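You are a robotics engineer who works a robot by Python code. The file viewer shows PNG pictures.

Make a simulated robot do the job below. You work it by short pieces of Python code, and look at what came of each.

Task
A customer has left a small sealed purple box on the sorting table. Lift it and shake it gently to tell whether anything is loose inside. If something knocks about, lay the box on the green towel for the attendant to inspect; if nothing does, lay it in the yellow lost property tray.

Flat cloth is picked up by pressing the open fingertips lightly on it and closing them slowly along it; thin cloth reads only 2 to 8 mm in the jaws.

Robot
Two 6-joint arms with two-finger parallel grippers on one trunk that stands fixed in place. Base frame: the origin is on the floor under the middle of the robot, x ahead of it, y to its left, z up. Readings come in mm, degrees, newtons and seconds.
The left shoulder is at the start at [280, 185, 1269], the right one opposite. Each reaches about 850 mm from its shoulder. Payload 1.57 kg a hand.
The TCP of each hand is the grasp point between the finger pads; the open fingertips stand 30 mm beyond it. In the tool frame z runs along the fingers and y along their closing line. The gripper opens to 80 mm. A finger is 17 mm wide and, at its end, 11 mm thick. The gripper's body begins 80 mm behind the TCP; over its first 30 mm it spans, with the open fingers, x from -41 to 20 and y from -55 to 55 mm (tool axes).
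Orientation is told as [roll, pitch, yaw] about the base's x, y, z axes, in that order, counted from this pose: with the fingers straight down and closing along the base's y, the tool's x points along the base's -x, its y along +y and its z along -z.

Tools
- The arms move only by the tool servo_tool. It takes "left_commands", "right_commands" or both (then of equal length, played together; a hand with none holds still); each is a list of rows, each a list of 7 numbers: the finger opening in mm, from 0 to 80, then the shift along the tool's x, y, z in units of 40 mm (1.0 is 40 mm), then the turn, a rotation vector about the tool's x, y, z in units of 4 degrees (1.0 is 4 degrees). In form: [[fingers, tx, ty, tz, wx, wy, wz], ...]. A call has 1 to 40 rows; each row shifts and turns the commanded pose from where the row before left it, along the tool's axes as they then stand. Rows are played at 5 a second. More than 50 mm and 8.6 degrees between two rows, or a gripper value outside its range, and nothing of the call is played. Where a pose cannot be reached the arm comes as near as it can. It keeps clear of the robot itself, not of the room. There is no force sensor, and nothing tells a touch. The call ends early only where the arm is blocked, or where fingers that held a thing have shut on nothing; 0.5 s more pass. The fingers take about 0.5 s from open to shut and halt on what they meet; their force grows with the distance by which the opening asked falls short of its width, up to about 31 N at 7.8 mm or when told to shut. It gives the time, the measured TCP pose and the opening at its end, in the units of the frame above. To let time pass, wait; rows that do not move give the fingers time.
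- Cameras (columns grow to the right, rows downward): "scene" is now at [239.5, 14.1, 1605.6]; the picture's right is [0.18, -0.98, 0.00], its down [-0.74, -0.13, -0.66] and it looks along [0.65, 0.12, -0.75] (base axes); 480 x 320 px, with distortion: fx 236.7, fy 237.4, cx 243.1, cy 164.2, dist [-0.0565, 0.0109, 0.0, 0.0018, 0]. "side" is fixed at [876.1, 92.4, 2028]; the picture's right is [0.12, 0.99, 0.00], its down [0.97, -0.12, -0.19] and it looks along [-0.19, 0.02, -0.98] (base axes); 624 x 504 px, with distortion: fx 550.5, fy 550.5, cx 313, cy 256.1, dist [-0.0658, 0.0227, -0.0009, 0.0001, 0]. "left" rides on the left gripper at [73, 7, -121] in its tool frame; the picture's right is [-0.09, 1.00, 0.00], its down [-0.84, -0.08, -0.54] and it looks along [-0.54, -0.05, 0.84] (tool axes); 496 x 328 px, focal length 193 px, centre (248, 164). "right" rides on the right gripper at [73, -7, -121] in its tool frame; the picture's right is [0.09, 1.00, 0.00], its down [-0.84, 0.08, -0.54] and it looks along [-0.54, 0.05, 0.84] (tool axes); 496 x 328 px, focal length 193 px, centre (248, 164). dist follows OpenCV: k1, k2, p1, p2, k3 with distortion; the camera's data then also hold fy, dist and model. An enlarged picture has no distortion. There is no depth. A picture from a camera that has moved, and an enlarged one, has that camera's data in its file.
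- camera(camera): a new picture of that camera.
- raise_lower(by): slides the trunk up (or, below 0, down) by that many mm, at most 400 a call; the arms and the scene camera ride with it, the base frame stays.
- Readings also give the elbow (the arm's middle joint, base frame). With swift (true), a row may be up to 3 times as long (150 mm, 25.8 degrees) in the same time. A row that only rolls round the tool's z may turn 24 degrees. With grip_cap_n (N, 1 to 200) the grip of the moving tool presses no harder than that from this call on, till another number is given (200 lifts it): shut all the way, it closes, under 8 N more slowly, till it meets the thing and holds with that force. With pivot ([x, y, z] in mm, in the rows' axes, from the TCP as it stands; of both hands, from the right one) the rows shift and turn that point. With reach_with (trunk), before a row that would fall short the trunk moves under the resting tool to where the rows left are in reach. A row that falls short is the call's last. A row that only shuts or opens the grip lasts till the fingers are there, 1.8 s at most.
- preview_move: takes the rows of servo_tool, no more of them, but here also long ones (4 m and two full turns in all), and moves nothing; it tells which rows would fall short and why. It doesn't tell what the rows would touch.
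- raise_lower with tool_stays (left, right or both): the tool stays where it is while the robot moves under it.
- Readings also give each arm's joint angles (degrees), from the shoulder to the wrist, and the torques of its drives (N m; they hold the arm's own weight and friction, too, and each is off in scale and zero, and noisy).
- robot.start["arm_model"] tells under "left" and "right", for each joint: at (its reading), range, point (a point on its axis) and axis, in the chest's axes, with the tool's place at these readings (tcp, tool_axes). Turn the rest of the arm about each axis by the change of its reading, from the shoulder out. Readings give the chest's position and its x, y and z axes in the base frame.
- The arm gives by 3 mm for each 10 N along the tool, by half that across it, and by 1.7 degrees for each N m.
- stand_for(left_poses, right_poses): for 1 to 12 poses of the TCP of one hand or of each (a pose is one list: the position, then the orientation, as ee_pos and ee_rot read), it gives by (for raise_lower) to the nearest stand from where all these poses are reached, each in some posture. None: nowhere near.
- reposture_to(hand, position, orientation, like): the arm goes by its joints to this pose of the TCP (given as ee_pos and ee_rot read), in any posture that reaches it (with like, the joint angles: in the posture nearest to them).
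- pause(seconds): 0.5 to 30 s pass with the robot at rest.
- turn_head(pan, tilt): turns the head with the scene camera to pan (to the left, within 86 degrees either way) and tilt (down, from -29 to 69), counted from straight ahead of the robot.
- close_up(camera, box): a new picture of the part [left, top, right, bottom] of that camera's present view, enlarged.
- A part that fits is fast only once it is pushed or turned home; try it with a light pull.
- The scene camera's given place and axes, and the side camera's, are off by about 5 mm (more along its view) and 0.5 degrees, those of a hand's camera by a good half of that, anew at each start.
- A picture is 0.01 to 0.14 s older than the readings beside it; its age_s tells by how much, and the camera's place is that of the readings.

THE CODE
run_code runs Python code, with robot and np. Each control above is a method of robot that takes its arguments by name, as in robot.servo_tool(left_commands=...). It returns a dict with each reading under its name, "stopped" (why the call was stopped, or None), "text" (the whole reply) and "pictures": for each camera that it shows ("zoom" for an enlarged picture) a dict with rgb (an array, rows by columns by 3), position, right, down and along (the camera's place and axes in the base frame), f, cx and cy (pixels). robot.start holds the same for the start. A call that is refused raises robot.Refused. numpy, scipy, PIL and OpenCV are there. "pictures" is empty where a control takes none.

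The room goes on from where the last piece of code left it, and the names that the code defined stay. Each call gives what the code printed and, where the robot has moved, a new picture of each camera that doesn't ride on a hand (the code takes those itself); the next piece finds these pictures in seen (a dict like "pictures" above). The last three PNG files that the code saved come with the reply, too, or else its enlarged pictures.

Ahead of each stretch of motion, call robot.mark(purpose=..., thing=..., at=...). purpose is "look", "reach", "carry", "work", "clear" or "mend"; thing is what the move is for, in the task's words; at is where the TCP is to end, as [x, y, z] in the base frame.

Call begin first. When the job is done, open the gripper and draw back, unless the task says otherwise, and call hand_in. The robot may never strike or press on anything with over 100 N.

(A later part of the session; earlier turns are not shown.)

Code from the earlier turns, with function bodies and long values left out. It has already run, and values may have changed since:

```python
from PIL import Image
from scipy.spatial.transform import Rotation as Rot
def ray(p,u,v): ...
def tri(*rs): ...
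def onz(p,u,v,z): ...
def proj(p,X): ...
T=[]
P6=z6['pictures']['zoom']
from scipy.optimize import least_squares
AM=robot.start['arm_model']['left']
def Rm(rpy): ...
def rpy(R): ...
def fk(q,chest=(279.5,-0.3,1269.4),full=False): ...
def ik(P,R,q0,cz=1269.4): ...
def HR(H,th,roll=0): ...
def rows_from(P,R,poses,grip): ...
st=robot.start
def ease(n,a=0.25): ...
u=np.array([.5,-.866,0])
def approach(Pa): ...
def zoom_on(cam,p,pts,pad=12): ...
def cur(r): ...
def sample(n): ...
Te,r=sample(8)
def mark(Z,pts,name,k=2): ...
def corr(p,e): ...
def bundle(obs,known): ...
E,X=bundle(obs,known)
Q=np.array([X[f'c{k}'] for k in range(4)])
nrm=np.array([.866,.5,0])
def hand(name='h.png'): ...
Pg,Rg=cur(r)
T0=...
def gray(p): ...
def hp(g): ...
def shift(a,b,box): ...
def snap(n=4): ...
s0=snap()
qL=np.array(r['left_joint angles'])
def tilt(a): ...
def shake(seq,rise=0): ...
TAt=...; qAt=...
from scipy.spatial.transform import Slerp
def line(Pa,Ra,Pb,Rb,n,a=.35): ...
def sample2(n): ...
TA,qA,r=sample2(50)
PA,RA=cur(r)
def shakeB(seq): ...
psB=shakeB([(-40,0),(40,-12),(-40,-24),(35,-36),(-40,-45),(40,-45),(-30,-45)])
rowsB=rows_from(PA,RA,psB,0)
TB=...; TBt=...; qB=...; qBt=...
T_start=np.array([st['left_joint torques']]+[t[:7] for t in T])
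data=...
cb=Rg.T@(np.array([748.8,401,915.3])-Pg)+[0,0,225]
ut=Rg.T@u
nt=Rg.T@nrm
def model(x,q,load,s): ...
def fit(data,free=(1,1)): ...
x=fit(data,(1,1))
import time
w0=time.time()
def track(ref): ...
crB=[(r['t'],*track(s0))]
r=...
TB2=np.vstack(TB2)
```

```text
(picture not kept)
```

```python
Pcmd,Rcmd=PA,tilt(-.5)@Rg
psC=[]
for s,a in [(65,0),(-65,0),(65,0),(-65,0),(65,0),(-65,0),(55,16),(-45,32),(45,48),(-40,65),(10,65)]:
    p=(PA+u*s+[0,0,10*a/65],tilt(a)@Rg);psC+=[p,p]
q=qL
for p,R in psC[::2]:
    q,e=ik(p,R,q,1028);print(q.round(1),round(e,2))
back=line(*psC[-1],PA,tilt(.5)@Rg,14,.4)
rowsC=rows_from(Pcmd,Rcmd,psC,0);rowsD=rows_from(*psC[-1],back,0);print(np.linalg.norm(np.array(rowsD)[:,4:],axis=1).max()*4)
pv=robot.preview_move(left_commands=rowsC+rowsD)['text'];print(pv)
if 'every row' in pv:
    robot.mark(purpose='work',thing='purple box',at=PA.tolist())
    r=robot.servo_tool(left_commands=rowsC,swift=True);print(r['text'][:260],r['stopped'])
    if not r['stopped']:
        r=robot.servo_tool(left_commands=rowsD);print(r['text'][:260],r['stopped'])
        Pcmd,Rcmd=back[-1]
        Tt,qC,r=sample2(4);TC=[Tt];crC=[(r['t'],*track(s0))]
        for k in range(2):
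            Tt,qC,r=sample2(50);TC.append(Tt);crC.append((r['t'],*track(s0)))
        print(np.array(crC));pC=hand();PC,RC=cur(r);print(PC,'g in box',np.array([u,nrm,[0,0,1]])@Rg@RC.T@[0,0,-1])
```

```text
[44.4 37.4  0.  72.9 57.3 91.5 65.5] 0.0
[ 57.4  47.8   0.   53.5  53.8 106.9  65.8] 0.0
[44.4 37.4  0.  72.9 57.3 91.5 65.5] 0.0
[ 57.4  47.8   0.   53.5  53.8 106.9  65.8] 0.0
[44.4 37.4  0.  72.9 57.3 91.5 65.5] 0.0
[ 57.4  47.8   0.   53.5  53.8 106.9  65.8] 0.0
[42.8 30.7  0.  76.4 48.4 82.2 61.1] 0.0
[51.  28.3  0.  74.5 38.8 79.6 51.1] 0.0
[35.5 16.7  0.  89.4 30.3 56.9 57. ] 0.0
[41.8 11.9  0.  96.  23.9 45.6 46.1] 0.0
[34.5 10.7  0.  97.7 19.6 42.6 55.2] 0.0
7.652542372881361
every row is in reach
t: 174.6
left_ee_pos: [714.9, 427.8, 1097.0]
left_ee_rot: [-33.2, 0.5, 100.8]
left_gripper_width: 66.6
left_joint angles: [35.0, 10.8, 0.0, 98.0, 20.0, 42.5, 54.5]
left_joint torques: [-1.19, -10.3, 0.45, -6.21, 0.36, -0.41, 0.1]
left_elbow: [360.7, 239.6, 134 None
t: 178.1
left_ee_pos: [711.7, 432.1, 1086.3]
left_ee_rot: [-0.3, 60.0, 120.0]
left_gripper_width: 66.6
left_joint angles: [51.2, 41.2, 0.0, 66.1, 54.9, 98.2, 64.2]
left_joint torques: [-0.31, -15.01, 0.11, -5.56, 1.01, 0.55, 0.03]
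left_elbow: [432.0, 374.3, 12 None
mean [ -0.6525 -15.275    0.33    -5.2375   0.9125   0.445    0.065 ] se [0.0165 0.0435 0.0725 0.0392 0.0063 0.0029 0.0029] q [51.2 41.3  0.  66.1 54.9 98.3 64.2]
mean [ -0.6818 -15.2886   0.3384  -5.2812   0.9232   0.455    0.061 ] se [0.015  0.0141 0.012  0.0127 0.002  0.0021 0.0022] q [51.2 41.3  0.  66.1 54.9 98.3 64.2]
mean [ -0.6812 -15.3046   0.348   -5.2736   0.922    0.4536   0.062 ] se [0.0133 0.0157 0.0123 0.0142 0.0022 0.0026 0.0021] q [51.2 41.3  0.  66.1 54.9 98.3 64.2]
[[180.1      0.5528  -0.0448   0.1004  -0.4701]
 [205.6      0.6001   0.0081   0.1032  -0.484 ]
 [231.1      0.6441   0.0575   0.1055  -0.4995]]
[ 711.7  432.1 1086.2] g in box [ 0.0035 -0.0026 -1.    ]
at 231 s; pictures: scene, side, h.png
```

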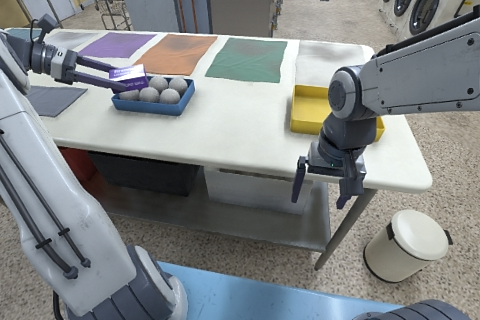

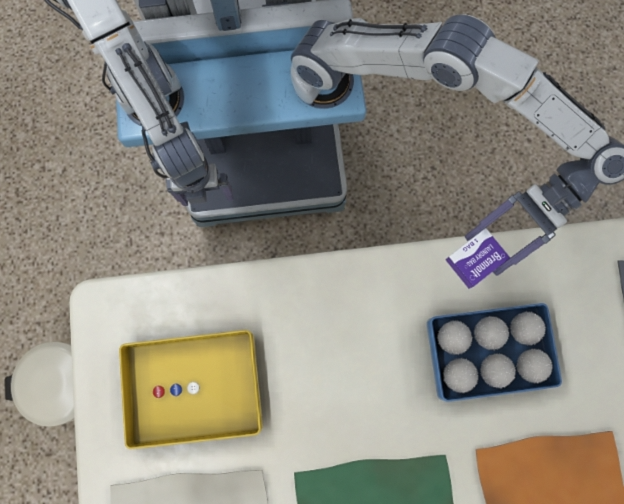

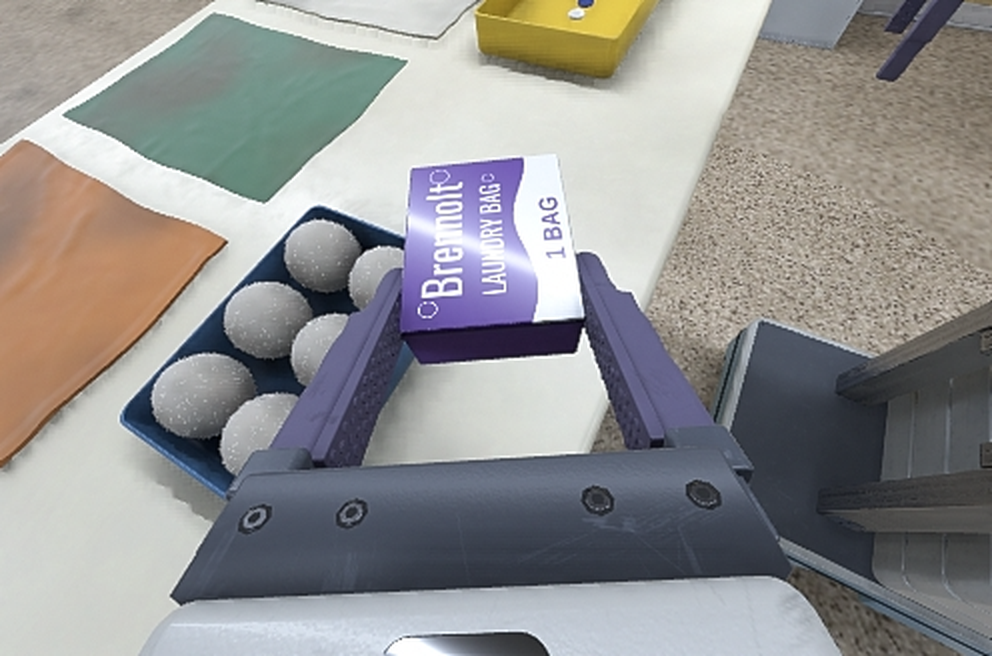

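```python
TCa=np.vstack(TC)
data2=data[:-1]+[('B',qB.mean(0),np.vstack([TB,TB2]),1,-.5),('C',qC.mean(0),TCa,1,.5)]
x=fit(data2,(0,0));x=fit(data2,(1,1))
tr=[[790,-15,950],[1000,-15,950],[1000,-290,950],[790,-290,950],[790,-15,900],[790,-290,900]]
Zt=zoom_on('scene',seen['scene'],tr,4);mark(Zt,[],'Zt.png')
Zh=robot.close_up(camera='left',box=[228,0,340,74])['pictures']['zoom'];mark(Zh,[],'Zh.png')
Zw=zoom_on('scene',seen['scene'],[PC+RC@np.array(v) for v in([80,0,-130],[-60,0,-130],[60,0,-270],[-60,0,-270],[60,0,70],[-20,0,70])],8);mark(Zw,[],'Zw.png')
```

```text
chi2 17.457888955515486
[ 0.0166  0.0026  0.9963  0.613   0.0195  0.0182  0.0582 -0.0062  0.0079  0.      0.    ]
[0.0072 0.0048 0.0137 0.0252 0.008  0.0062 0.0042 0.0168 0.0796 0.     0.    ]
{'e0': [-0.5, -0.0, -0.2], 'e1': [1.5, -2.1, 0.8], 'L': [-1.4, 0.1, 0.1], 'At': [0.5, -0.0, 0.4], 'A': [-0.6, 1.0, -0.7], 'Bt': [-0.5, 0.7, 1.4], 'B': [1.0, -0.4, 0.6], 'C': [-0.8, 0.4, -0.8]}
chi2 16.66754990066458
[ 0.0155  0.0023  0.9979  0.6133  0.0187  0.0187  0.0585 -0.0078  0.0093  0.0015  0.0005]
[0.0073 0.0049 0.0138 0.0252 0.0081 0.0063 0.0043 0.0169 0.0796 0.0018 0.0017]
{'e0': [-0.5, -0.0, -0.2], 'e1': [1.5, -2.1, 0.8], 'L': [-1.4, 0.1, 0.1], 'At': [0.4, -0.0, 0.4], 'A': [-0.3, 1.2, -0.6], 'Bt': [-0.5, 0.7, 1.5], 'B': [0.6, -0.8, 0.4], 'C': [-0.4, 0.7, -0.7]}
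at 231 s; pictures: Zt.png, Zh.png, Zw.png
```

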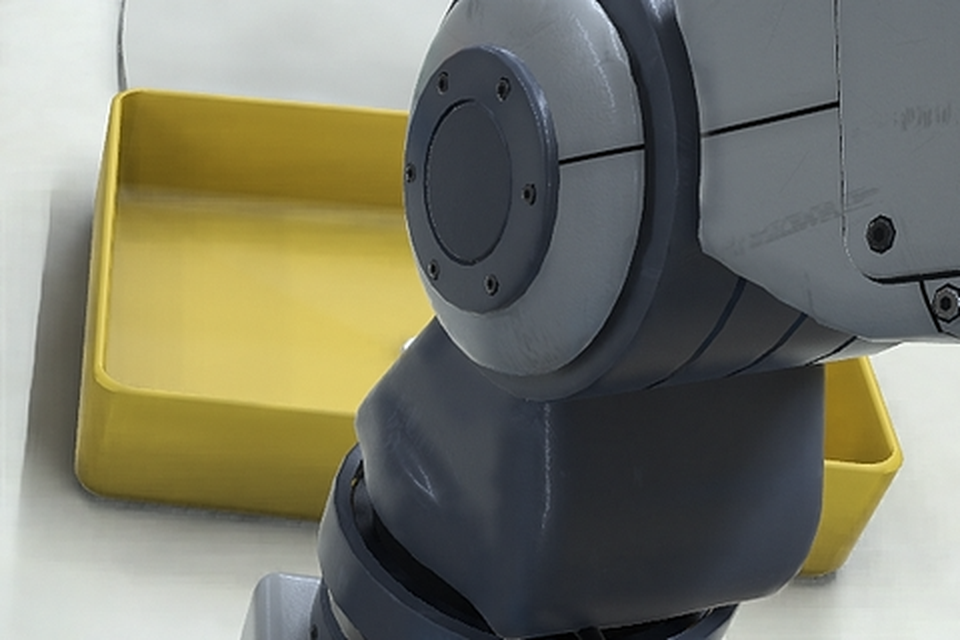

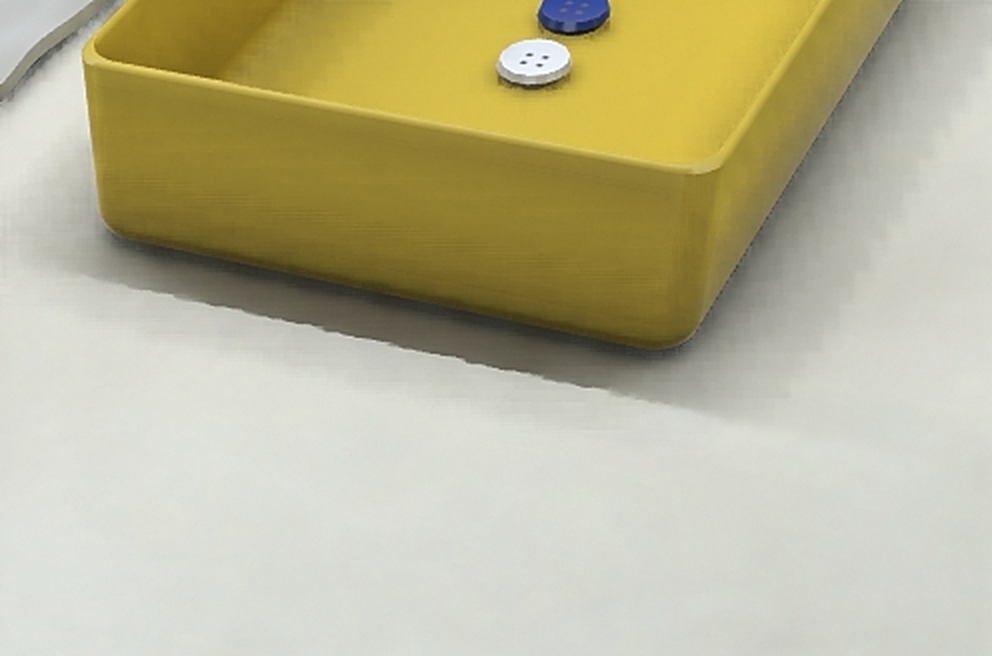

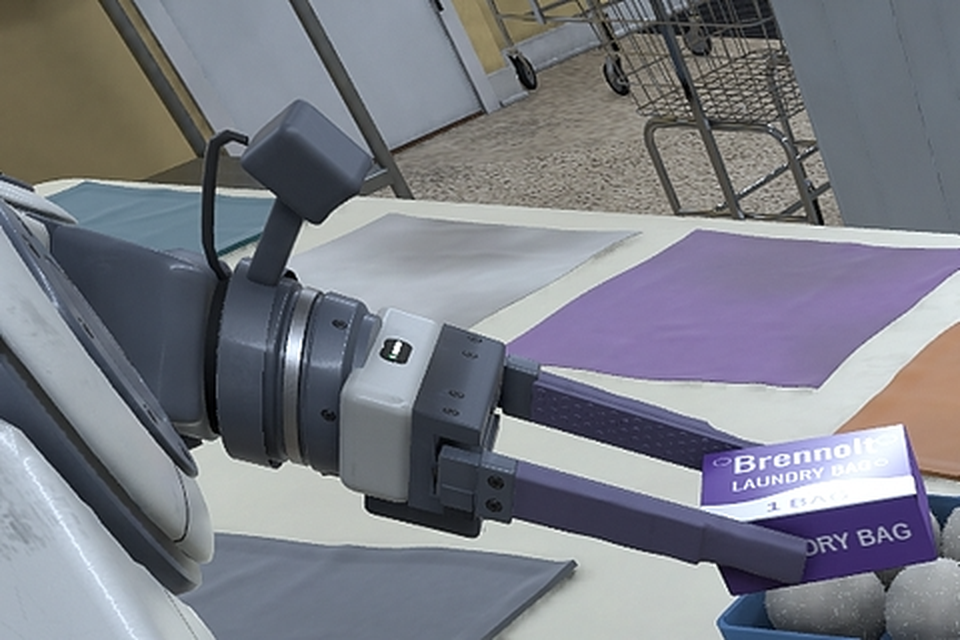

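```python
c6,ct,ch=corr(P6,E['side']),corr(Zt,E['scene']),corr(Zh,E['left'])
print('near-left',tri(ray(c6,521,60),ray(ct,103/2,384/2),ray(ch,710/2,168/2)))
print('far-left',tri(ray(c6,549,403),ray(ct,120/2,94/2),ray(ch,90/2,55/2)))
print('near-right',tri(ray(c6,80,107),ray(ct,895/2,465/2)))
print('button',tri(ray(c6,327,249),ray(ch,534/2,59/2)),tri(ray(c6,267,256),ray(ch,574/2,9/2)))
for z in(950,):
    print('near rim',[onz(c6,a,b,z) for a,b in[(300,75),(300,83),(450,59),(450,67)]])
    print('far rim',[onz(c6,a,b,z) for a,b in[(450,415),(450,423)]])
    print('left rim',[onz(c6,a,b,z) for a,b in[(535,230),(543,230)]])
    print('right rim',[onz(c6,a,b,z) for a,b in[(80,280),(88,280)]])
print('floor edge',[onz(c6,a,b,903) for a,b in[(122,112),(130,280),(137,440)]],[onz(ct,a/2,b/2,903) for a,b in[(130,187),(380,208)]])
print('outer bottom',[onz(ch,a/2,b/2,900) for a,b in[(130,241),(400,297),(640,347),(760,233)]])
Zw2=corr(Zw,E['scene'])
mark(Zw2,[PC+RC@np.array([x,y,z]) for x in(-41,20) for y in(0,20,40,55) for z in(-80,-110)],'Zw.png')
```

```text
near-left (array([801.5992, -21.541 , 949.7224]), [np.float64(1.5984262121178556), np.float64(0.26660871617395393), np.float64(1.5217157890877424)])
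far-left (array([991.4401, -22.348 , 949.2554]), [np.float64(1.70811235388133), np.float64(2.0964923890398492), np.float64(0.8444623523514851)])
near-right (array([ 800.2568, -271.5674,  952.5484]), [np.float64(0.49840668576846403), np.float64(0.4984066857684354)])
button (array([ 896.2157, -148.2322,  908.1582]), [np.float64(0.41534256429423877), np.float64(0.41534256429425986)]) (array([ 896.0558, -183.3926,  907.6409]), [np.float64(0.4074866099689714), np.float64(0.40748660996915453)])
near rim [array([ 796.7209, -147.2289,  950.    ]), array([ 801.2347, -147.562 ,  950.    ]), array([797.7989, -61.3385, 950.    ]), array([802.3191, -61.7422, 950.    ])]
far rim [array([992.0504, -78.688 , 950.    ]), array([996.2593, -79.0639, 950.    ])]
left rim [array([898.4757, -22.3642, 950.    ]), array([899.0064, -17.8973, 950.    ])]
right rim [array([ 895.5891, -277.8409,  950.    ]), array([ 896.1172, -273.3955,  950.    ])]
floor edge [array([ 802.5361, -264.3798,  903.    ]), array([ 899.9316, -265.1102,  903.    ]), array([ 989.6576, -266.1368,  903.    ])] [array([999.2283, -31.4923, 903.    ]), array([1001.6527, -133.1238,  903.    ])]
outer bottom [array([982.8225, -22.6475, 900.    ]), array([888.7481, -23.6742, 900.    ]), array([812.0095, -24.4089, 900.    ]), array([798.675 , -91.5387, 900.    ])]
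Zw.png [480.9274 523.744 ]
Zw.png [385.8844 499.7632]
Zw.png [474.4864 548.1092]
Zw.png [376.9124 524.3552]
Zw.png [467.7342 573.6516]
Zw.png [367.4921 550.176 ]
Zw.png [462.452  593.6333]
Zw.png [360.1121 570.4044]
Zw.png [491.7733 380.3428]
Zw.png [390.7835 349.7949]
Zw.png [485.1805 402.7085]
Zw.png [381.3267 372.1608]
Zw.png [478.2475 426.2278]
Zw.png [371.3642 395.7225]
Zw.png [472.8085 444.6792]
Zw.png [363.5356 414.2375]
at 231 s; pictures: Zw.png
```

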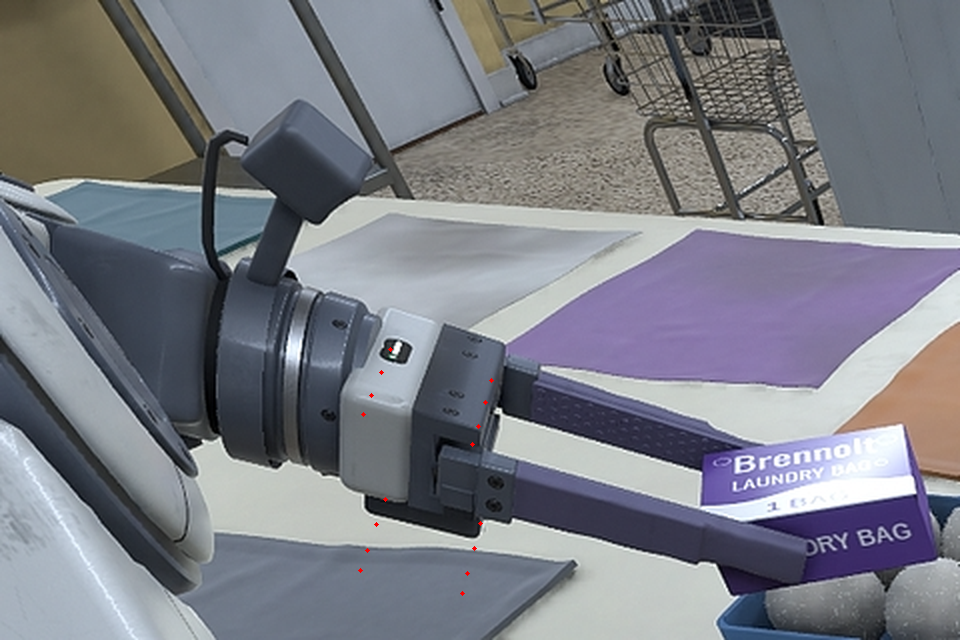

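```python
np.set_printoptions(precision=1)
BX=np.array([Rg.T@(p-Pg) for p in list(Q)+[np.r_[p[:2],900.2] for p in Q]])
RP=HR(0,33.3);W=BX@RP.T
PP=np.array([985-W[:,0].max(),-90,903.3-W[:,2].min()]);print(PP,W+PP)
print('bump',[PP+RP@np.array([-41,0,z]) for z in(-80,-100,-115)])
HV=PP+[-3,0,85]
qn=qC.mean(0);qh,e=ik(HV,RP,[-30,45,0,80,90,-25,110],1028);qp,e2=ik(PP,RP,qh,1028);print(qh,e,qp,e2)
for s in np.linspace(0,1,13):
    p,R,pts,ax=fk(qn+(qh-qn)*s,(279.7,.7,1028),True);print(p,'box low',(BX@R.T+p)[:,2].min().round(),'elbow',pts[3],'wrist',pts[5])
Pr,Rr=np.array(r['right_ee_pos']),Rm(r['right_ee_rot']);PR=np.array([530,-220,Pr[2]])
rowsR=rows_from(Pr,Rr,line(Pr,Rr,PR,Rr,6),80);print(robot.preview_move(right_commands=rowsR)['text'])
```

```text
[909.1 -90.  935.4] [[ 901.2  -56.   938.4]
 [ 984.6  -56.4  933.8]
 [ 985.  -123.1  933.5]
 [ 901.2 -122.9  938.8]
 [ 899.4  -56.   908.4]
 [ 982.7  -56.4  903.3]
 [ 983.2 -123.1  903.3]
 [ 899.4 -122.9  908.4]]
bump [array([819.7, -90. , 945. ]), array([803., -90., 956.]), array([790.5, -90. , 964.3])]
[-32.1  41.5   0.   76.8 108.4 -27.9  88.3] 4.807083206245803e-13 [-31.9  49.2   0.   80.   86.9 -26.2 112.3] 1.2366031268863359e-12
[ 711.6  432.3 1085.9] box low 1058.0 elbow [ 432.2  375.5 1251.5] wrist [ 613.   600.5 1198.3]
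[ 775.3  398.7 1082.2] box low 1053.0 elbow [ 454.   355.7 1251.5] wrist [ 660.1  556.6 1193.7]
[ 832.7  359.8 1081.3] box low 1050.0 elbow [ 473.3  333.4 1251.4] wrist [ 701.4  507.3 1189.1]
[ 882.7  316.7 1082.1] box low 1050.0 elbow [ 489.8  309.  1251.4] wrist [ 736.3  453.5 1184.5]
[ 924.3  270.6 1083.2] box low 1051.0 elbow [ 503.2  282.7 1251.3] wrist [ 764.4  396.  1179.9]
[ 956.7  222.6 1083.5] box low 1051.0 elbow [ 513.3  255.  1251.2] wrist [ 785.2  335.6 1175.3]
[ 979.6  173.6 1082. ] box low 1051.0 elbow [ 520.   226.3 1251.2] wrist [ 798.4  273.2 1170.8]
[ 992.6  124.6 1078.1] box low 1047.0 elbow [ 523.2  196.9 1251.1] wrist [ 803.9  209.8 1166.2]
[ 995.5   76.5 1071.2] box low 1042.0 elbow [ 522.9  167.4 1251.1] wrist [ 801.7  146.4 1161.7]
[ 988.1   30.2 1061.4] box low 1033.0 elbow [ 518.9  138.1 1251. ] wrist [ 791.7   83.9 1157.2]
[ 970.7  -13.4 1049.2] box low 1021.0 elbow [ 511.5  109.5 1250.9] wrist [ 774.3   23.2 1152.8]
[ 943.2  -53.5 1035.2] box low 1007.0 elbow [ 500.6   82.1 1250.9] wrist [ 749.7  -34.7 1148.3]
[ 906.3  -89.  1020.4] box low 988.0 elbow [ 486.6   56.1 1250.8] wrist [ 718.2  -89.  1143.9]
every row is in reach
at 231 s; pictures: scene, side
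```

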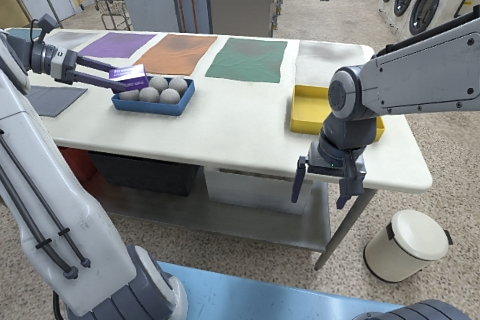

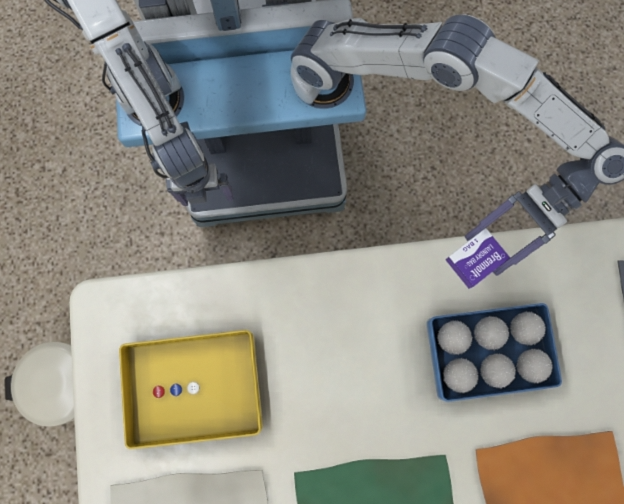

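```python
robot.mark(purpose='clear',thing='way to the yellow lost property tray',at=PR.tolist())
r=robot.servo_tool(right_commands=rowsR);print(r['right_ee_pos'],r['stopped'])
robot.mark(purpose='carry',thing='purple box',at=PP.tolist())
r=robot.reposture_to(hand='left',position=HV.tolist(),orientation=rpy(RP).tolist(),like=qh.tolist());print(r['text'],r['stopped'])
ph=hand()
Zs2=robot.close_up(camera='side',box=[130,290,310,450])['pictures']['zoom'];mark(Zs2,[],'z.png')
```

```text
[530.1, -221.5, 981.8] None
Traceback (most recent call last):
  File "code25", line 4, in <module>
    r=robot.reposture_to(hand='left',position=HV.tolist(),orientation=rpy(RP).tolist(),like=qh.tolist());print(r['text'],r['stopped'])
Refused: it found no way there; nothing moved
at 233 s; pictures: scene, side
```

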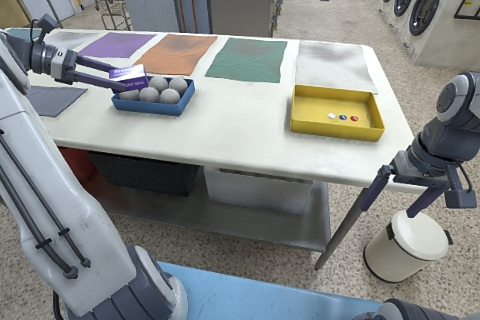

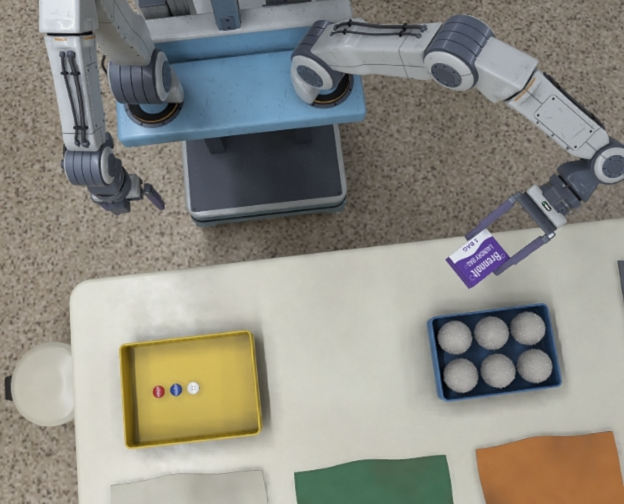

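```python
def carry(n):
    out=[];q=qn.copy()
    for s in ease(n,.2):
        q[4:]=qn[4:]+(qh[4:]-qn[4:])*s
        tgt=PA+(HV-PA)*s+np.array([45,15,20])*np.sin(np.pi*s)
        def f(y):
            qq=q.copy();qq[[0,1,3]]=y;return fk(qq,(279.5,-.3,1028))[0]-tgt
        q[[0,1,3]]=least_squares(f,q[[0,1,3]]).x
        p,R=fk(q,(279.5,-.3,1028));out.append((p,R));print(p,q,rpy(R),(BX@R.T+p)[:,2].min().round())
    return out
psK=carry(22)
rowsK=rows_from(Pcmd,Rcmd,psK,0);rw=np.array(rowsK);print(np.linalg.norm(rw[:,1:4],axis=1).max()*40,np.linalg.norm(rw[:,4:],axis=1).max()*4)
print(robot.preview_move(left_commands=rowsK+rows_from(*psK[-1],line(*psK[-1],PP,RP,6),0))['text'])
```

```text
[ 714.2  428.6 1088. ] [50.9 40.7  0.  66.8 55.2 97.5 64.4] [ -0.8  60.  120.1] 1060.0
[ 720.6  419.5 1087.9] [49.9 39.3  0.  69.6 56.3 95.  64.8] [ -0.1  60.4 122.2] 1060.0
[ 731.4  404.2 1087.7] [48.2 37.1  0.  73.9 58.  91.  65.6] [  0.8  60.8 125.5] 1060.0
[ 746.3  382.7 1087.4] [45.6 34.2  0.  79.3 60.4 85.3 66.7] [  1.8  61.  129.7] 1059.0
[ 764.7  355.6 1086.8] [41.9 31.   0.  85.1 63.4 78.1 68.1] [  2.6  61.1 134.4] 1058.0
[ 782.3  328.2 1085.9] [37.8 28.2  0.  89.8 66.5 71.  69.4] [  2.8  60.9 138.3] 1058.0
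[ 799.1  300.5 1084.7] [33.4 25.9  0.  93.7 69.5 63.8 70.8] [  2.8  60.6 141.8] 1056.0
[ 814.8  272.5 1082.9] [28.6 24.1  0.  96.8 72.6 56.7 72.2] [  2.6  60.2 144.9] 1055.0
[ 829.2  244.1 1080.6] [23.6 22.7  0.  99.1 75.6 49.5 73.5] [  2.3  59.8 147.8] 1052.0
[ 842.3  215.2 1077.7] [ 18.4  21.9   0.  100.7  78.6  42.4  74.9] [  1.9  59.3 150.5] 1048.0
[ 854.   185.9 1074.2] [ 13.   21.5   0.  101.7  81.7  35.2  76.3] [  1.6  58.8 153.1] 1044.0
[ 864.3  156.  1070. ] [  7.6  21.7   0.  102.   84.7  28.1  77.6] [  1.2  58.3 155.6] 1040.0
[ 873.2  125.7 1065.3] [  2.1  22.3   0.  101.7  87.7  20.9  79. ] [  0.8  57.7 158.1] 1034.0
[ 880.8   95.  1059.9] [ -3.4  23.4   0.  100.7  90.8  13.8  80.4] [  0.4  57.2 160.6] 1028.0
[ 887.1   63.9 1054. ] [-8.9 25.1  0.  98.9 93.8  6.6 81.8] [ -0.1  56.7 163.1] 1022.0
[ 892.4   32.4 1047.6] [-14.2  27.3   0.   96.3  96.8  -0.6  83.1] [ -0.6  56.3 165.7] 1015.0
[ 896.7    0.6 1040.8] [-19.3  30.1   0.   92.9  99.9  -7.7  84.5] [ -1.1  56.1 168.6] 1008.0
[ 900.4  -31.4 1033.7] [-24.1  33.5   0.   88.3 102.9 -14.9  85.9] [ -1.2  56.1 172. ] 1000.0
[ 903.   -57.  1027.9] [-27.7  36.7   0.   83.9 105.3 -20.6  86.9] [ -1.   56.2 175.1] 995.0
[ 904.7  -75.3 1023.7] [-30.2  39.2   0.   80.2 107.  -24.6  87.7] [ -0.6  56.5 177.7] 991.0
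[ 905.8  -86.3 1021.2] [-31.6  40.9   0.   77.7 108.1 -27.1  88.2] [ -0.2  56.6 179.4] 989.0
[ 906.1  -90.  1020.4] [-32.1  41.5   0.   76.8 108.4 -27.9  88.3] [   0.    56.7 -180. ] 988.0
33.00613169487 3.997017652990097
every row is in reach
at 233 s; pictures: scene, side
```

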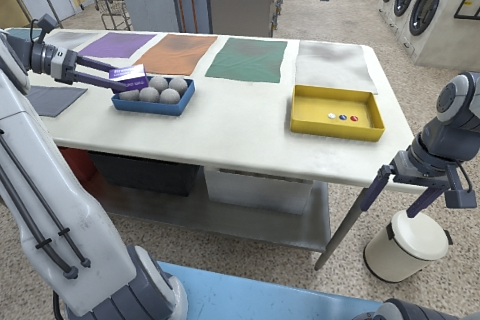

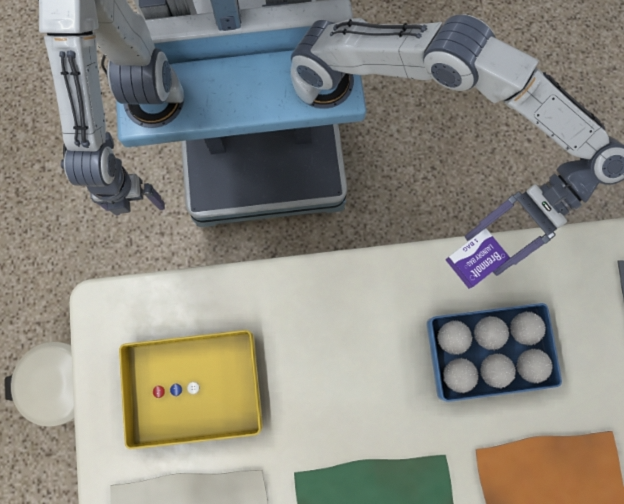

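```python
best=None
for n in range(20,26):
    j=98.3-126.2*ease(n,.2);jj=np.r_[j,(j[1:]+j[:-1])/2];sc_=min(abs(j).min()/1.5,abs(jj).min())
    if best is None or sc_>best[0]: best=(sc_,n)
import io,contextlib
with contextlib.redirect_stdout(io.StringIO()): psK=carry(best[1])
rowsK=rows_from(Pcmd,Rcmd,psK,0)
pv=robot.preview_move(left_commands=rowsK+rows_from(*psK[-1],line(*psK[-1],PP,RP,6),0))['text'];print(best,pv)
if 'every row' in pv:
    robot.mark(purpose='carry',thing='purple box',at=PP.tolist())
    r=robot.servo_tool(left_commands=rowsK);print(r['text'],r['stopped']);Pcmd,Rcmd=psK[-1]
    ph=hand()
    Zs2=robot.close_up(camera='side',box=[130,290,310,450])['pictures']['zoom'];mark(Zs2,[],'z.png')
```

```text
(np.float64(0.9712264150943355), 23) every row is in reach
t: 236.3
left_ee_pos: [873.8, 123.7, 1066.5]
left_ee_rot: [1.3, 57.7, 158.9]
left_gripper_width: 34.1
left_joint angles: [1.8, 22.2, 0.0, 101.8, 87.8, 20.6, 79.5]
left_joint torques: [-1.37, -12.11, 0.42, -5.77, 0.26, 0.1, 0.08]
left_elbow: [436.0, 190.2, 1317.0]
right_ee_pos: [530.2, -221.5, 981.6]
right_ee_rot: [0.0, 0.0, 0.0]
right_gripper_width: 79.9
right_joint angles: [8.4, -5.8, 0.0, 134.3, 0.0, 51.5, -8.4]
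right_joint torques: [0.42, -4.55, 0.06, -4.8, 0.07, 0.02, -0.05]
right_elbow: [280.8, -188.5, 1361.0]
left joints allow a turn about the tool's z of: [250.0, -90.0]
trunk travel left (down, up): [-624.0, 366.0]
chest position: [279.7, 0.7, 1028.1]
chest axes: [[1.0, 0.0001, -0.0001], [-0.0001, 1.0, 0.0], [0.0001, 0.0, 1.0]]
head pan, tilt: [10.1, 48.6]
stopped in row 14 (left hand): the held thing left the tool; the commanded pose is now the measured one stopped in row 14 (left hand): the held thing left the tool; the commanded pose is now the measured one
at 237 s; pictures: scene, side, h.png, z.png
```

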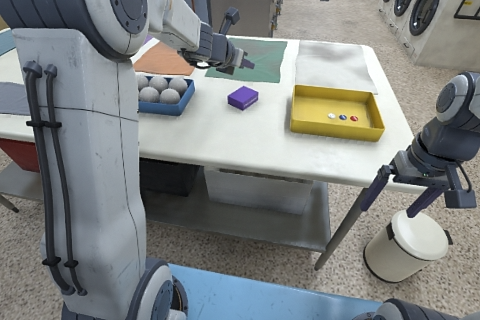

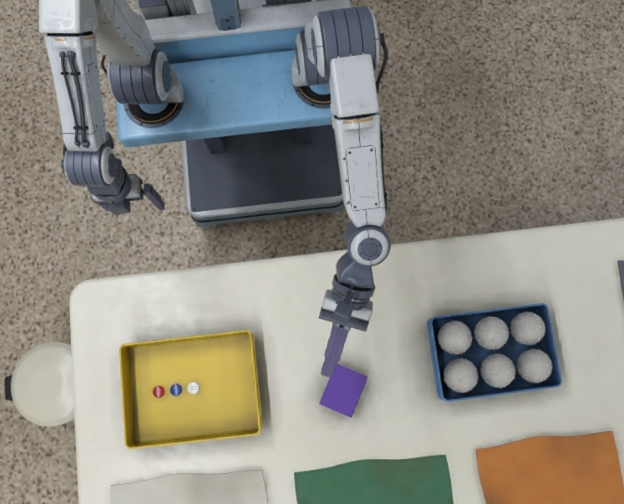

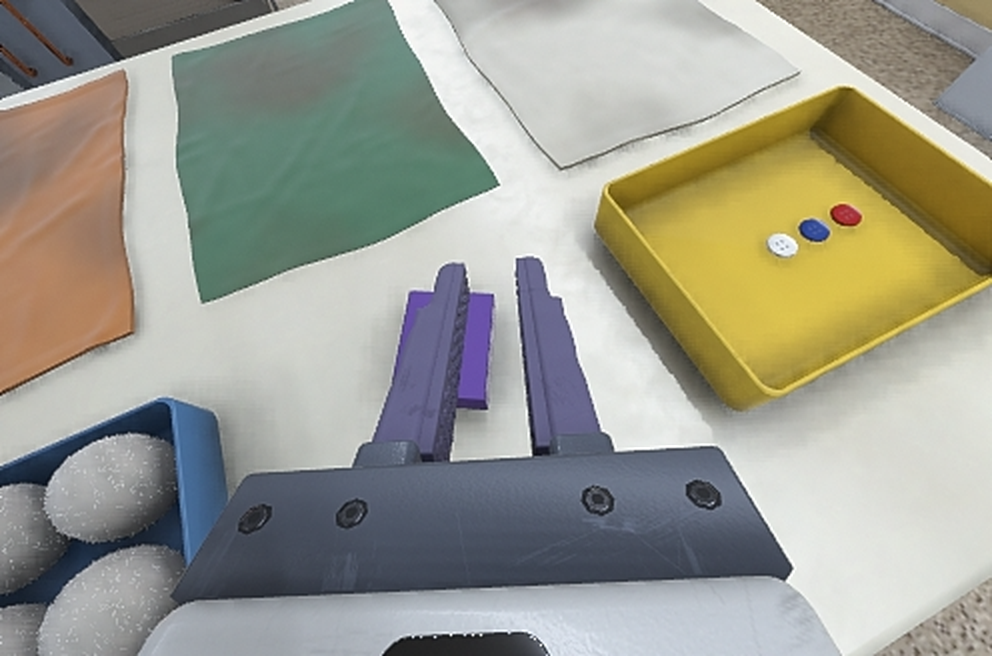

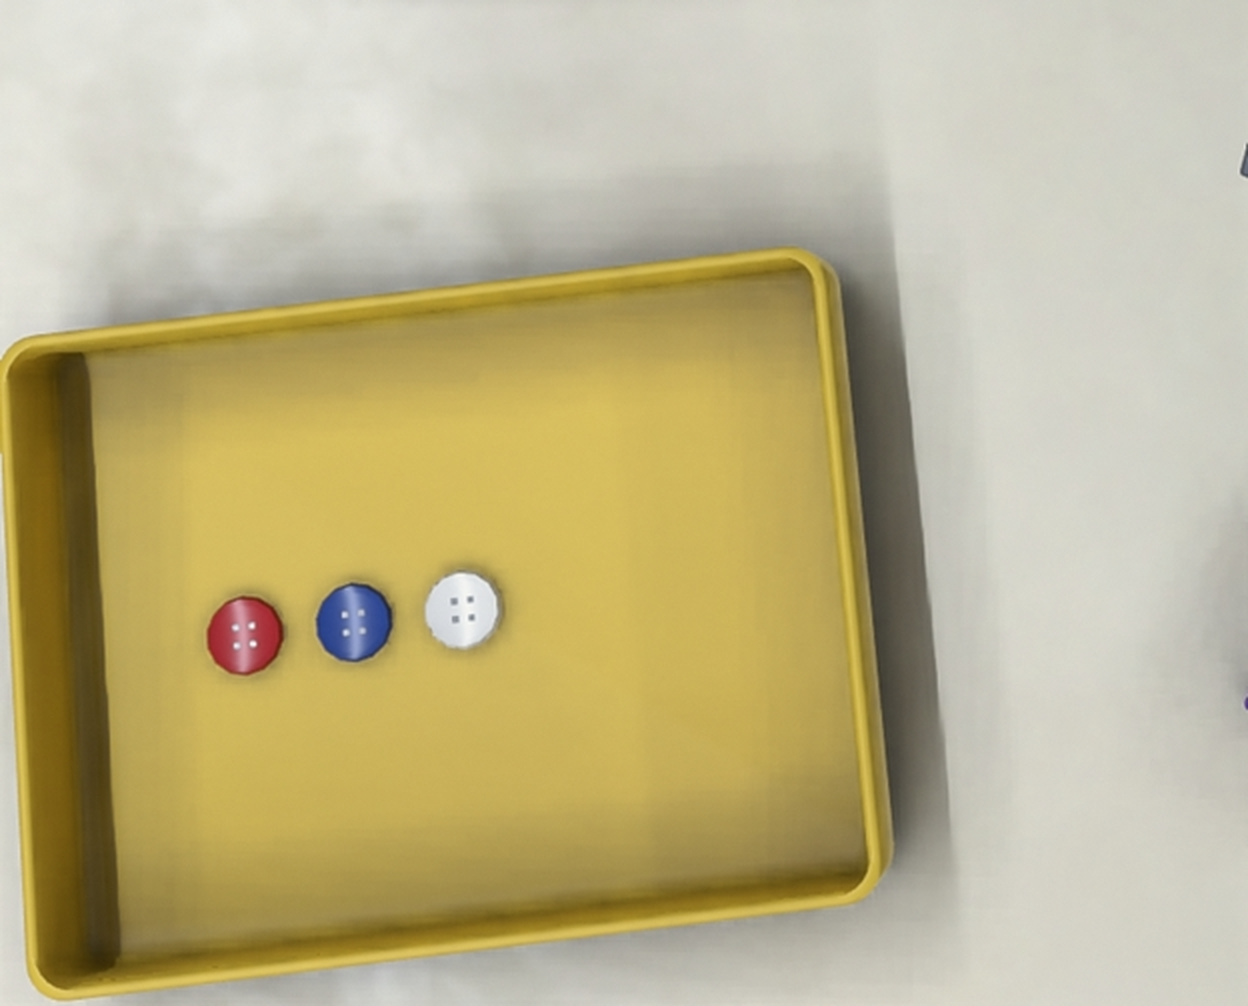

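```python
r=robot.pause(seconds=0.5);print(r['text'][:300])
ph=hand()
Za=robot.close_up(camera='side',box=[295,350,395,430])['pictures']['zoom'];mark(Za,[],'za.png')
Zb2=robot.close_up(camera='scene',box=[204,72,284,125])['pictures']['zoom'];mark(Zb2,[],'zb.png')
```

```text
t: 237.7
left_ee_pos: [874.1, 123.3, 1066.1]
left_ee_rot: [1.2, 57.7, 158.6]
left_gripper_width: 0.2
left_joint angles: [1.7, 22.3, 0.0, 101.8, 87.9, 20.6, 79.3]
left_joint torques: [-0.65, -12.01, 0.24, -5.72, 0.31, 0.2, 0.04]
left_elbow: [436.0, 190.2, 1317.0]
right_ee_pos: [530.2, -221.5, 981.6]
at 238 s; pictures: scene, side, h.png, za.png, zb.png
```

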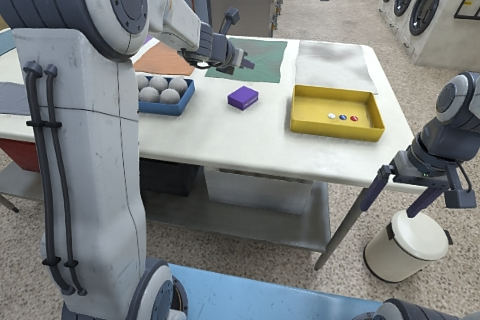

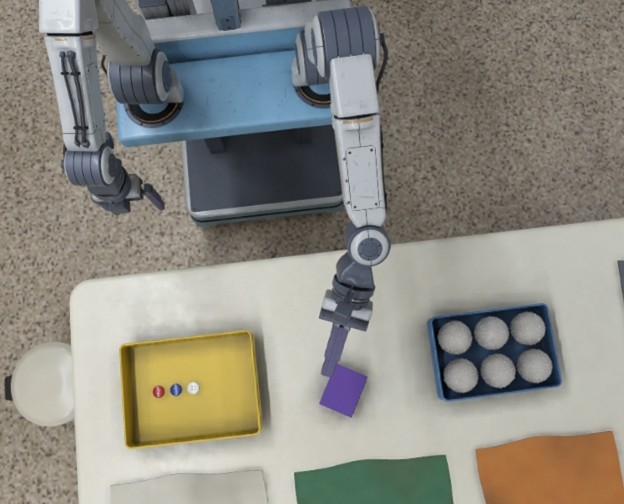

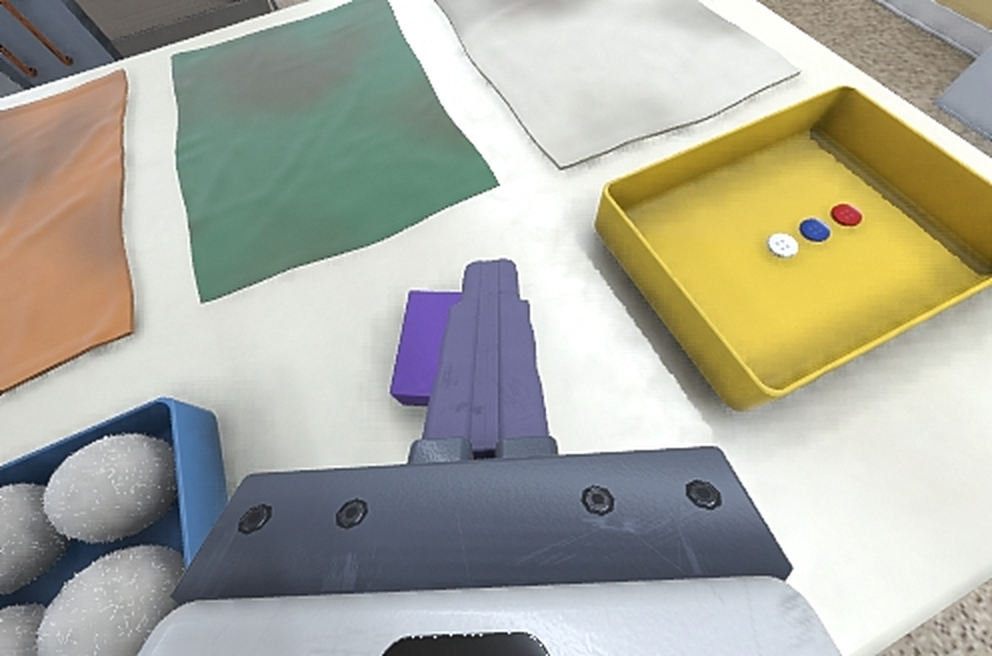

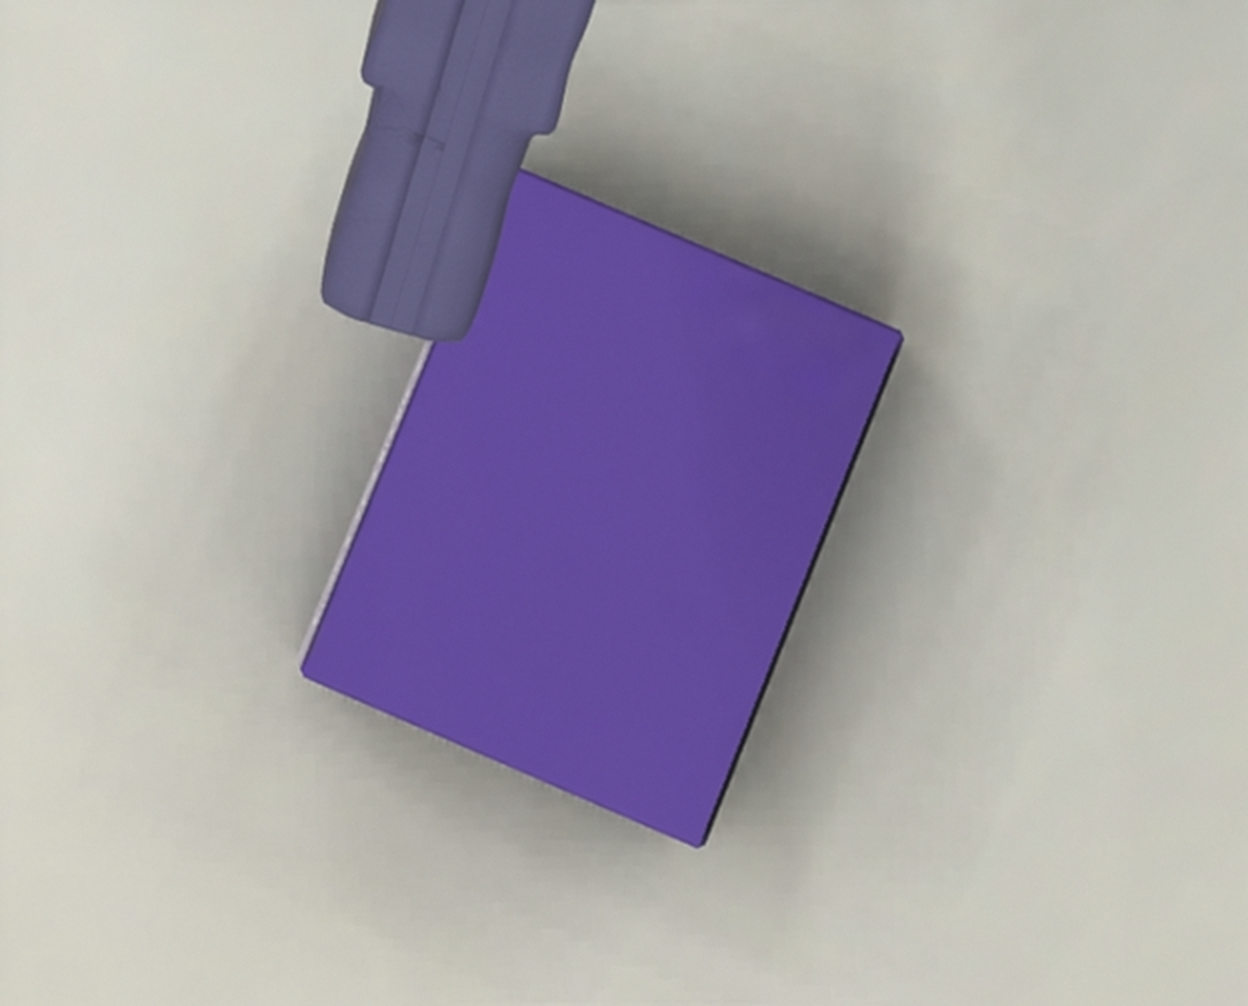

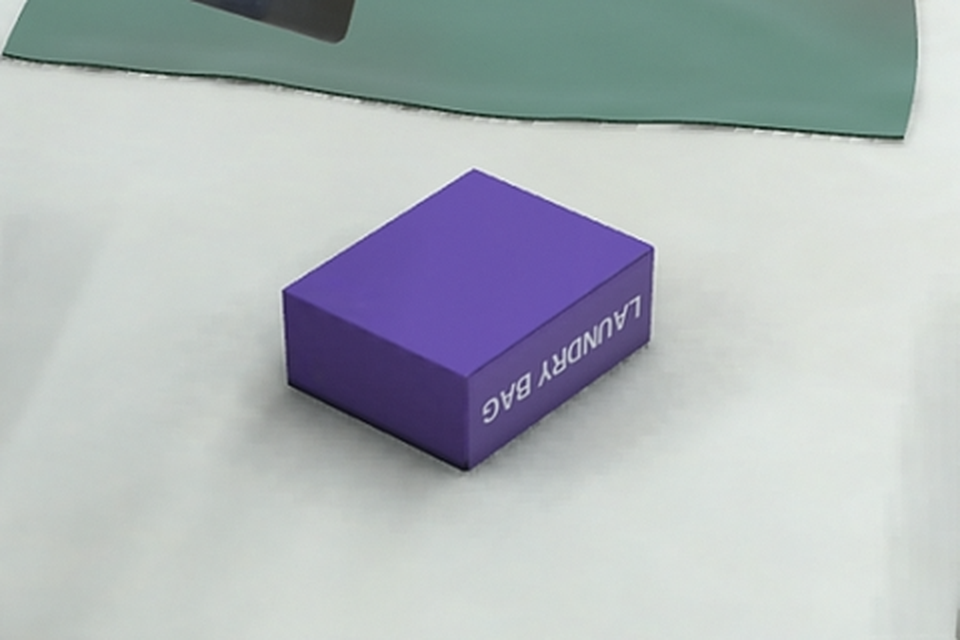

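```python
ca,cb2,chh=corr(Za,E['side']),corr(Zb2,E['scene']),corr(ph,E['left'])
S3=np.array([onz(ca,a/2,b/2,930.4) for a,b in[(904,333),(703,849),(300,674)]]);print(S3,(S3[0]+S3[2])/2)
S4=np.array([onz(cb2,a/2,b/2,930.4) for a,b in[(282,290),(474,168),(654,246),(468,378)]]);print(S4,S4.mean(0))
print([onz(chh,a/2,b/2,930.4) for a,b in[(390,394),(409,291)]])
d1=S3[1]-S3[0];d2=S3[2]-S3[1];H2=(np.degrees(np.arctan2(d1[1],d1[0]))+np.degrees(np.arctan2(d2[1],d2[0]))+90)/2;print(H2,np.linalg.norm(d1),np.linalg.norm(d2))
c2=(S3[0]+S3[2])/2;u2=np.array([np.cos(np.radians(H2)),np.sin(np.radians(H2)),0])
qc=np.array(r['left_joint angles'])
for th in(45,50,55):
    t=np.radians(th);h=30*np.sin(t)+8.5*np.cos(t)+3.5
    G2=np.r_[(c2-u2*15*np.cos(t))[:2],900.2+h]
    print(th,G2,ik(G2,HR(H2,th),qc,1028))
    for H in(-90,-80):
        R_=HR(H,th);P_=np.array([896,-80+15*np.cos(t),903.3+h]);print('   ',H,ik(P_,R_,[0,50,0,50,60,70,70],1028),[P_+R_@np.array([-41,0,z]) for z in(-80,)])
```

```text
[[913.7 195.8 930.4]
 [987.1 154.4 930.4]
 [953.8  95.7 930.4]] [933.7 145.8 930.4]
[[914.6 196.9 930.4]
 [987.9 155.8 930.4]
 [955.4  97.8 930.4]
 [881.8 138.  930.4]] [934.9 147.1 930.4]
[array([915.3, 194.7, 930.4]), array([988.1, 154.1, 930.4])]
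-29.522401876716813 84.34651024363927 67.43707120399179
45 [924.5 151.  930.9] (array([ 5. , 44.4,  0. , 82.9, 62.3, 26.9, 94.5]), np.float64(2.269843232862151e-13))
    -90 (array([-8.8, 77.9,  0. , 13.1, 44.8, 82.8, 95.5]), np.float64(2.5861309092443134)) [array([896. ,  16.2, 961.6])]
    -80 (array([-9.4, 62.8,  0. , 44.7, 47.8, 64.1, 90.7]), np.float64(2.9191317171531514e-13)) [array([881.1,  14.9, 961.6])]
50 [925.3 150.5 932.1] (array([  4.1,  45.2,   0. ,  78. ,  45.7,  29.8, 111.4]), np.float64(3.308366940867081e-13))
    -90 (array([-10.2,  76.6,   0. ,  13.1,  39.6,  83. ,  98. ]), np.float64(5.931760596317389)) [array([896. ,  12.5, 970.2])]
    -80 (array([-10.8,  63.8,   0. ,  39.7,  41. ,  66.4,  97.1]), np.float64(3.126629603796518e-13)) [array([881.6,  11.2, 970.2])]
55 [926.2 150.  933.1] (array([  3.1,  46.7,   0. ,  72.4,  32.7,  34.9, 124.6]), np.float64(7.869552694706092e-13))
    -90 (array([-11.6,  75.5,   0. ,  13.1,  34.4,  83.4, 100.4]), np.float64(9.826190888361147)) [array([896. ,   8.1, 978.3])]
    -80 (array([-12.3,  66. ,   0. ,  32.6,  34.3,  70.3, 103.5]), np.float64(2.888311344114874e-13)) [array([882.2,   6.9, 978.3])]
at 238 s; pictures: none, as the robot has not moved
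```

```python
G2=np.array([925.9,150.6,932.6]);R2=HR(H2,50)
Pc,Rc=cur(r);sl=Slerp([0,1],Rot.from_matrix([Rc,R2]));ps=[]
for s in ease(13,.35):
    k=1-(1-min(1,s/.72))**2
    ps.append((np.r_[(Pc+(G2-Pc)*k)[:2],Pc[2]+(G2[2]-Pc[2])*s],sl(k).as_matrix()))
rows=rows_from(Pc,Rc,ps,80);pv=robot.preview_move(left_commands=rows)['text'];print(pv)
if 'every row' in pv:
    robot.mark(purpose='mend',thing='purple box',at=G2.tolist())
    r=robot.servo_tool(left_commands=rows);print(r['text'][:300],r['stopped']);Pcmd,Rcmd=ps[-1]
    ph=hand()
    Zb2=robot.close_up(camera='scene',box=[200,66,284,122])['pictures']['zoom'];mark(Zb2,[],'zb.png')
```

```text
every row is in reach
t: 240.7
left_ee_pos: [924.8, 150.9, 932.9]
left_ee_rot: [0.4, 39.9, 151.0]
left_gripper_width: 79.8
left_joint angles: [4.1, 45.0, 0.0, 78.4, 45.8, 29.9, 111.5]
left_joint torques: [-1.03, -15.56, 0.33, -5.32, 0.4, -0.31, 0.0]
left_elbow: [536.1, 204.8, 1238.3]
right_ee_pos: [530.2, -221.5, 981.6]
 None
at 241 s; pictures: scene, side, h.png, zb.png
```

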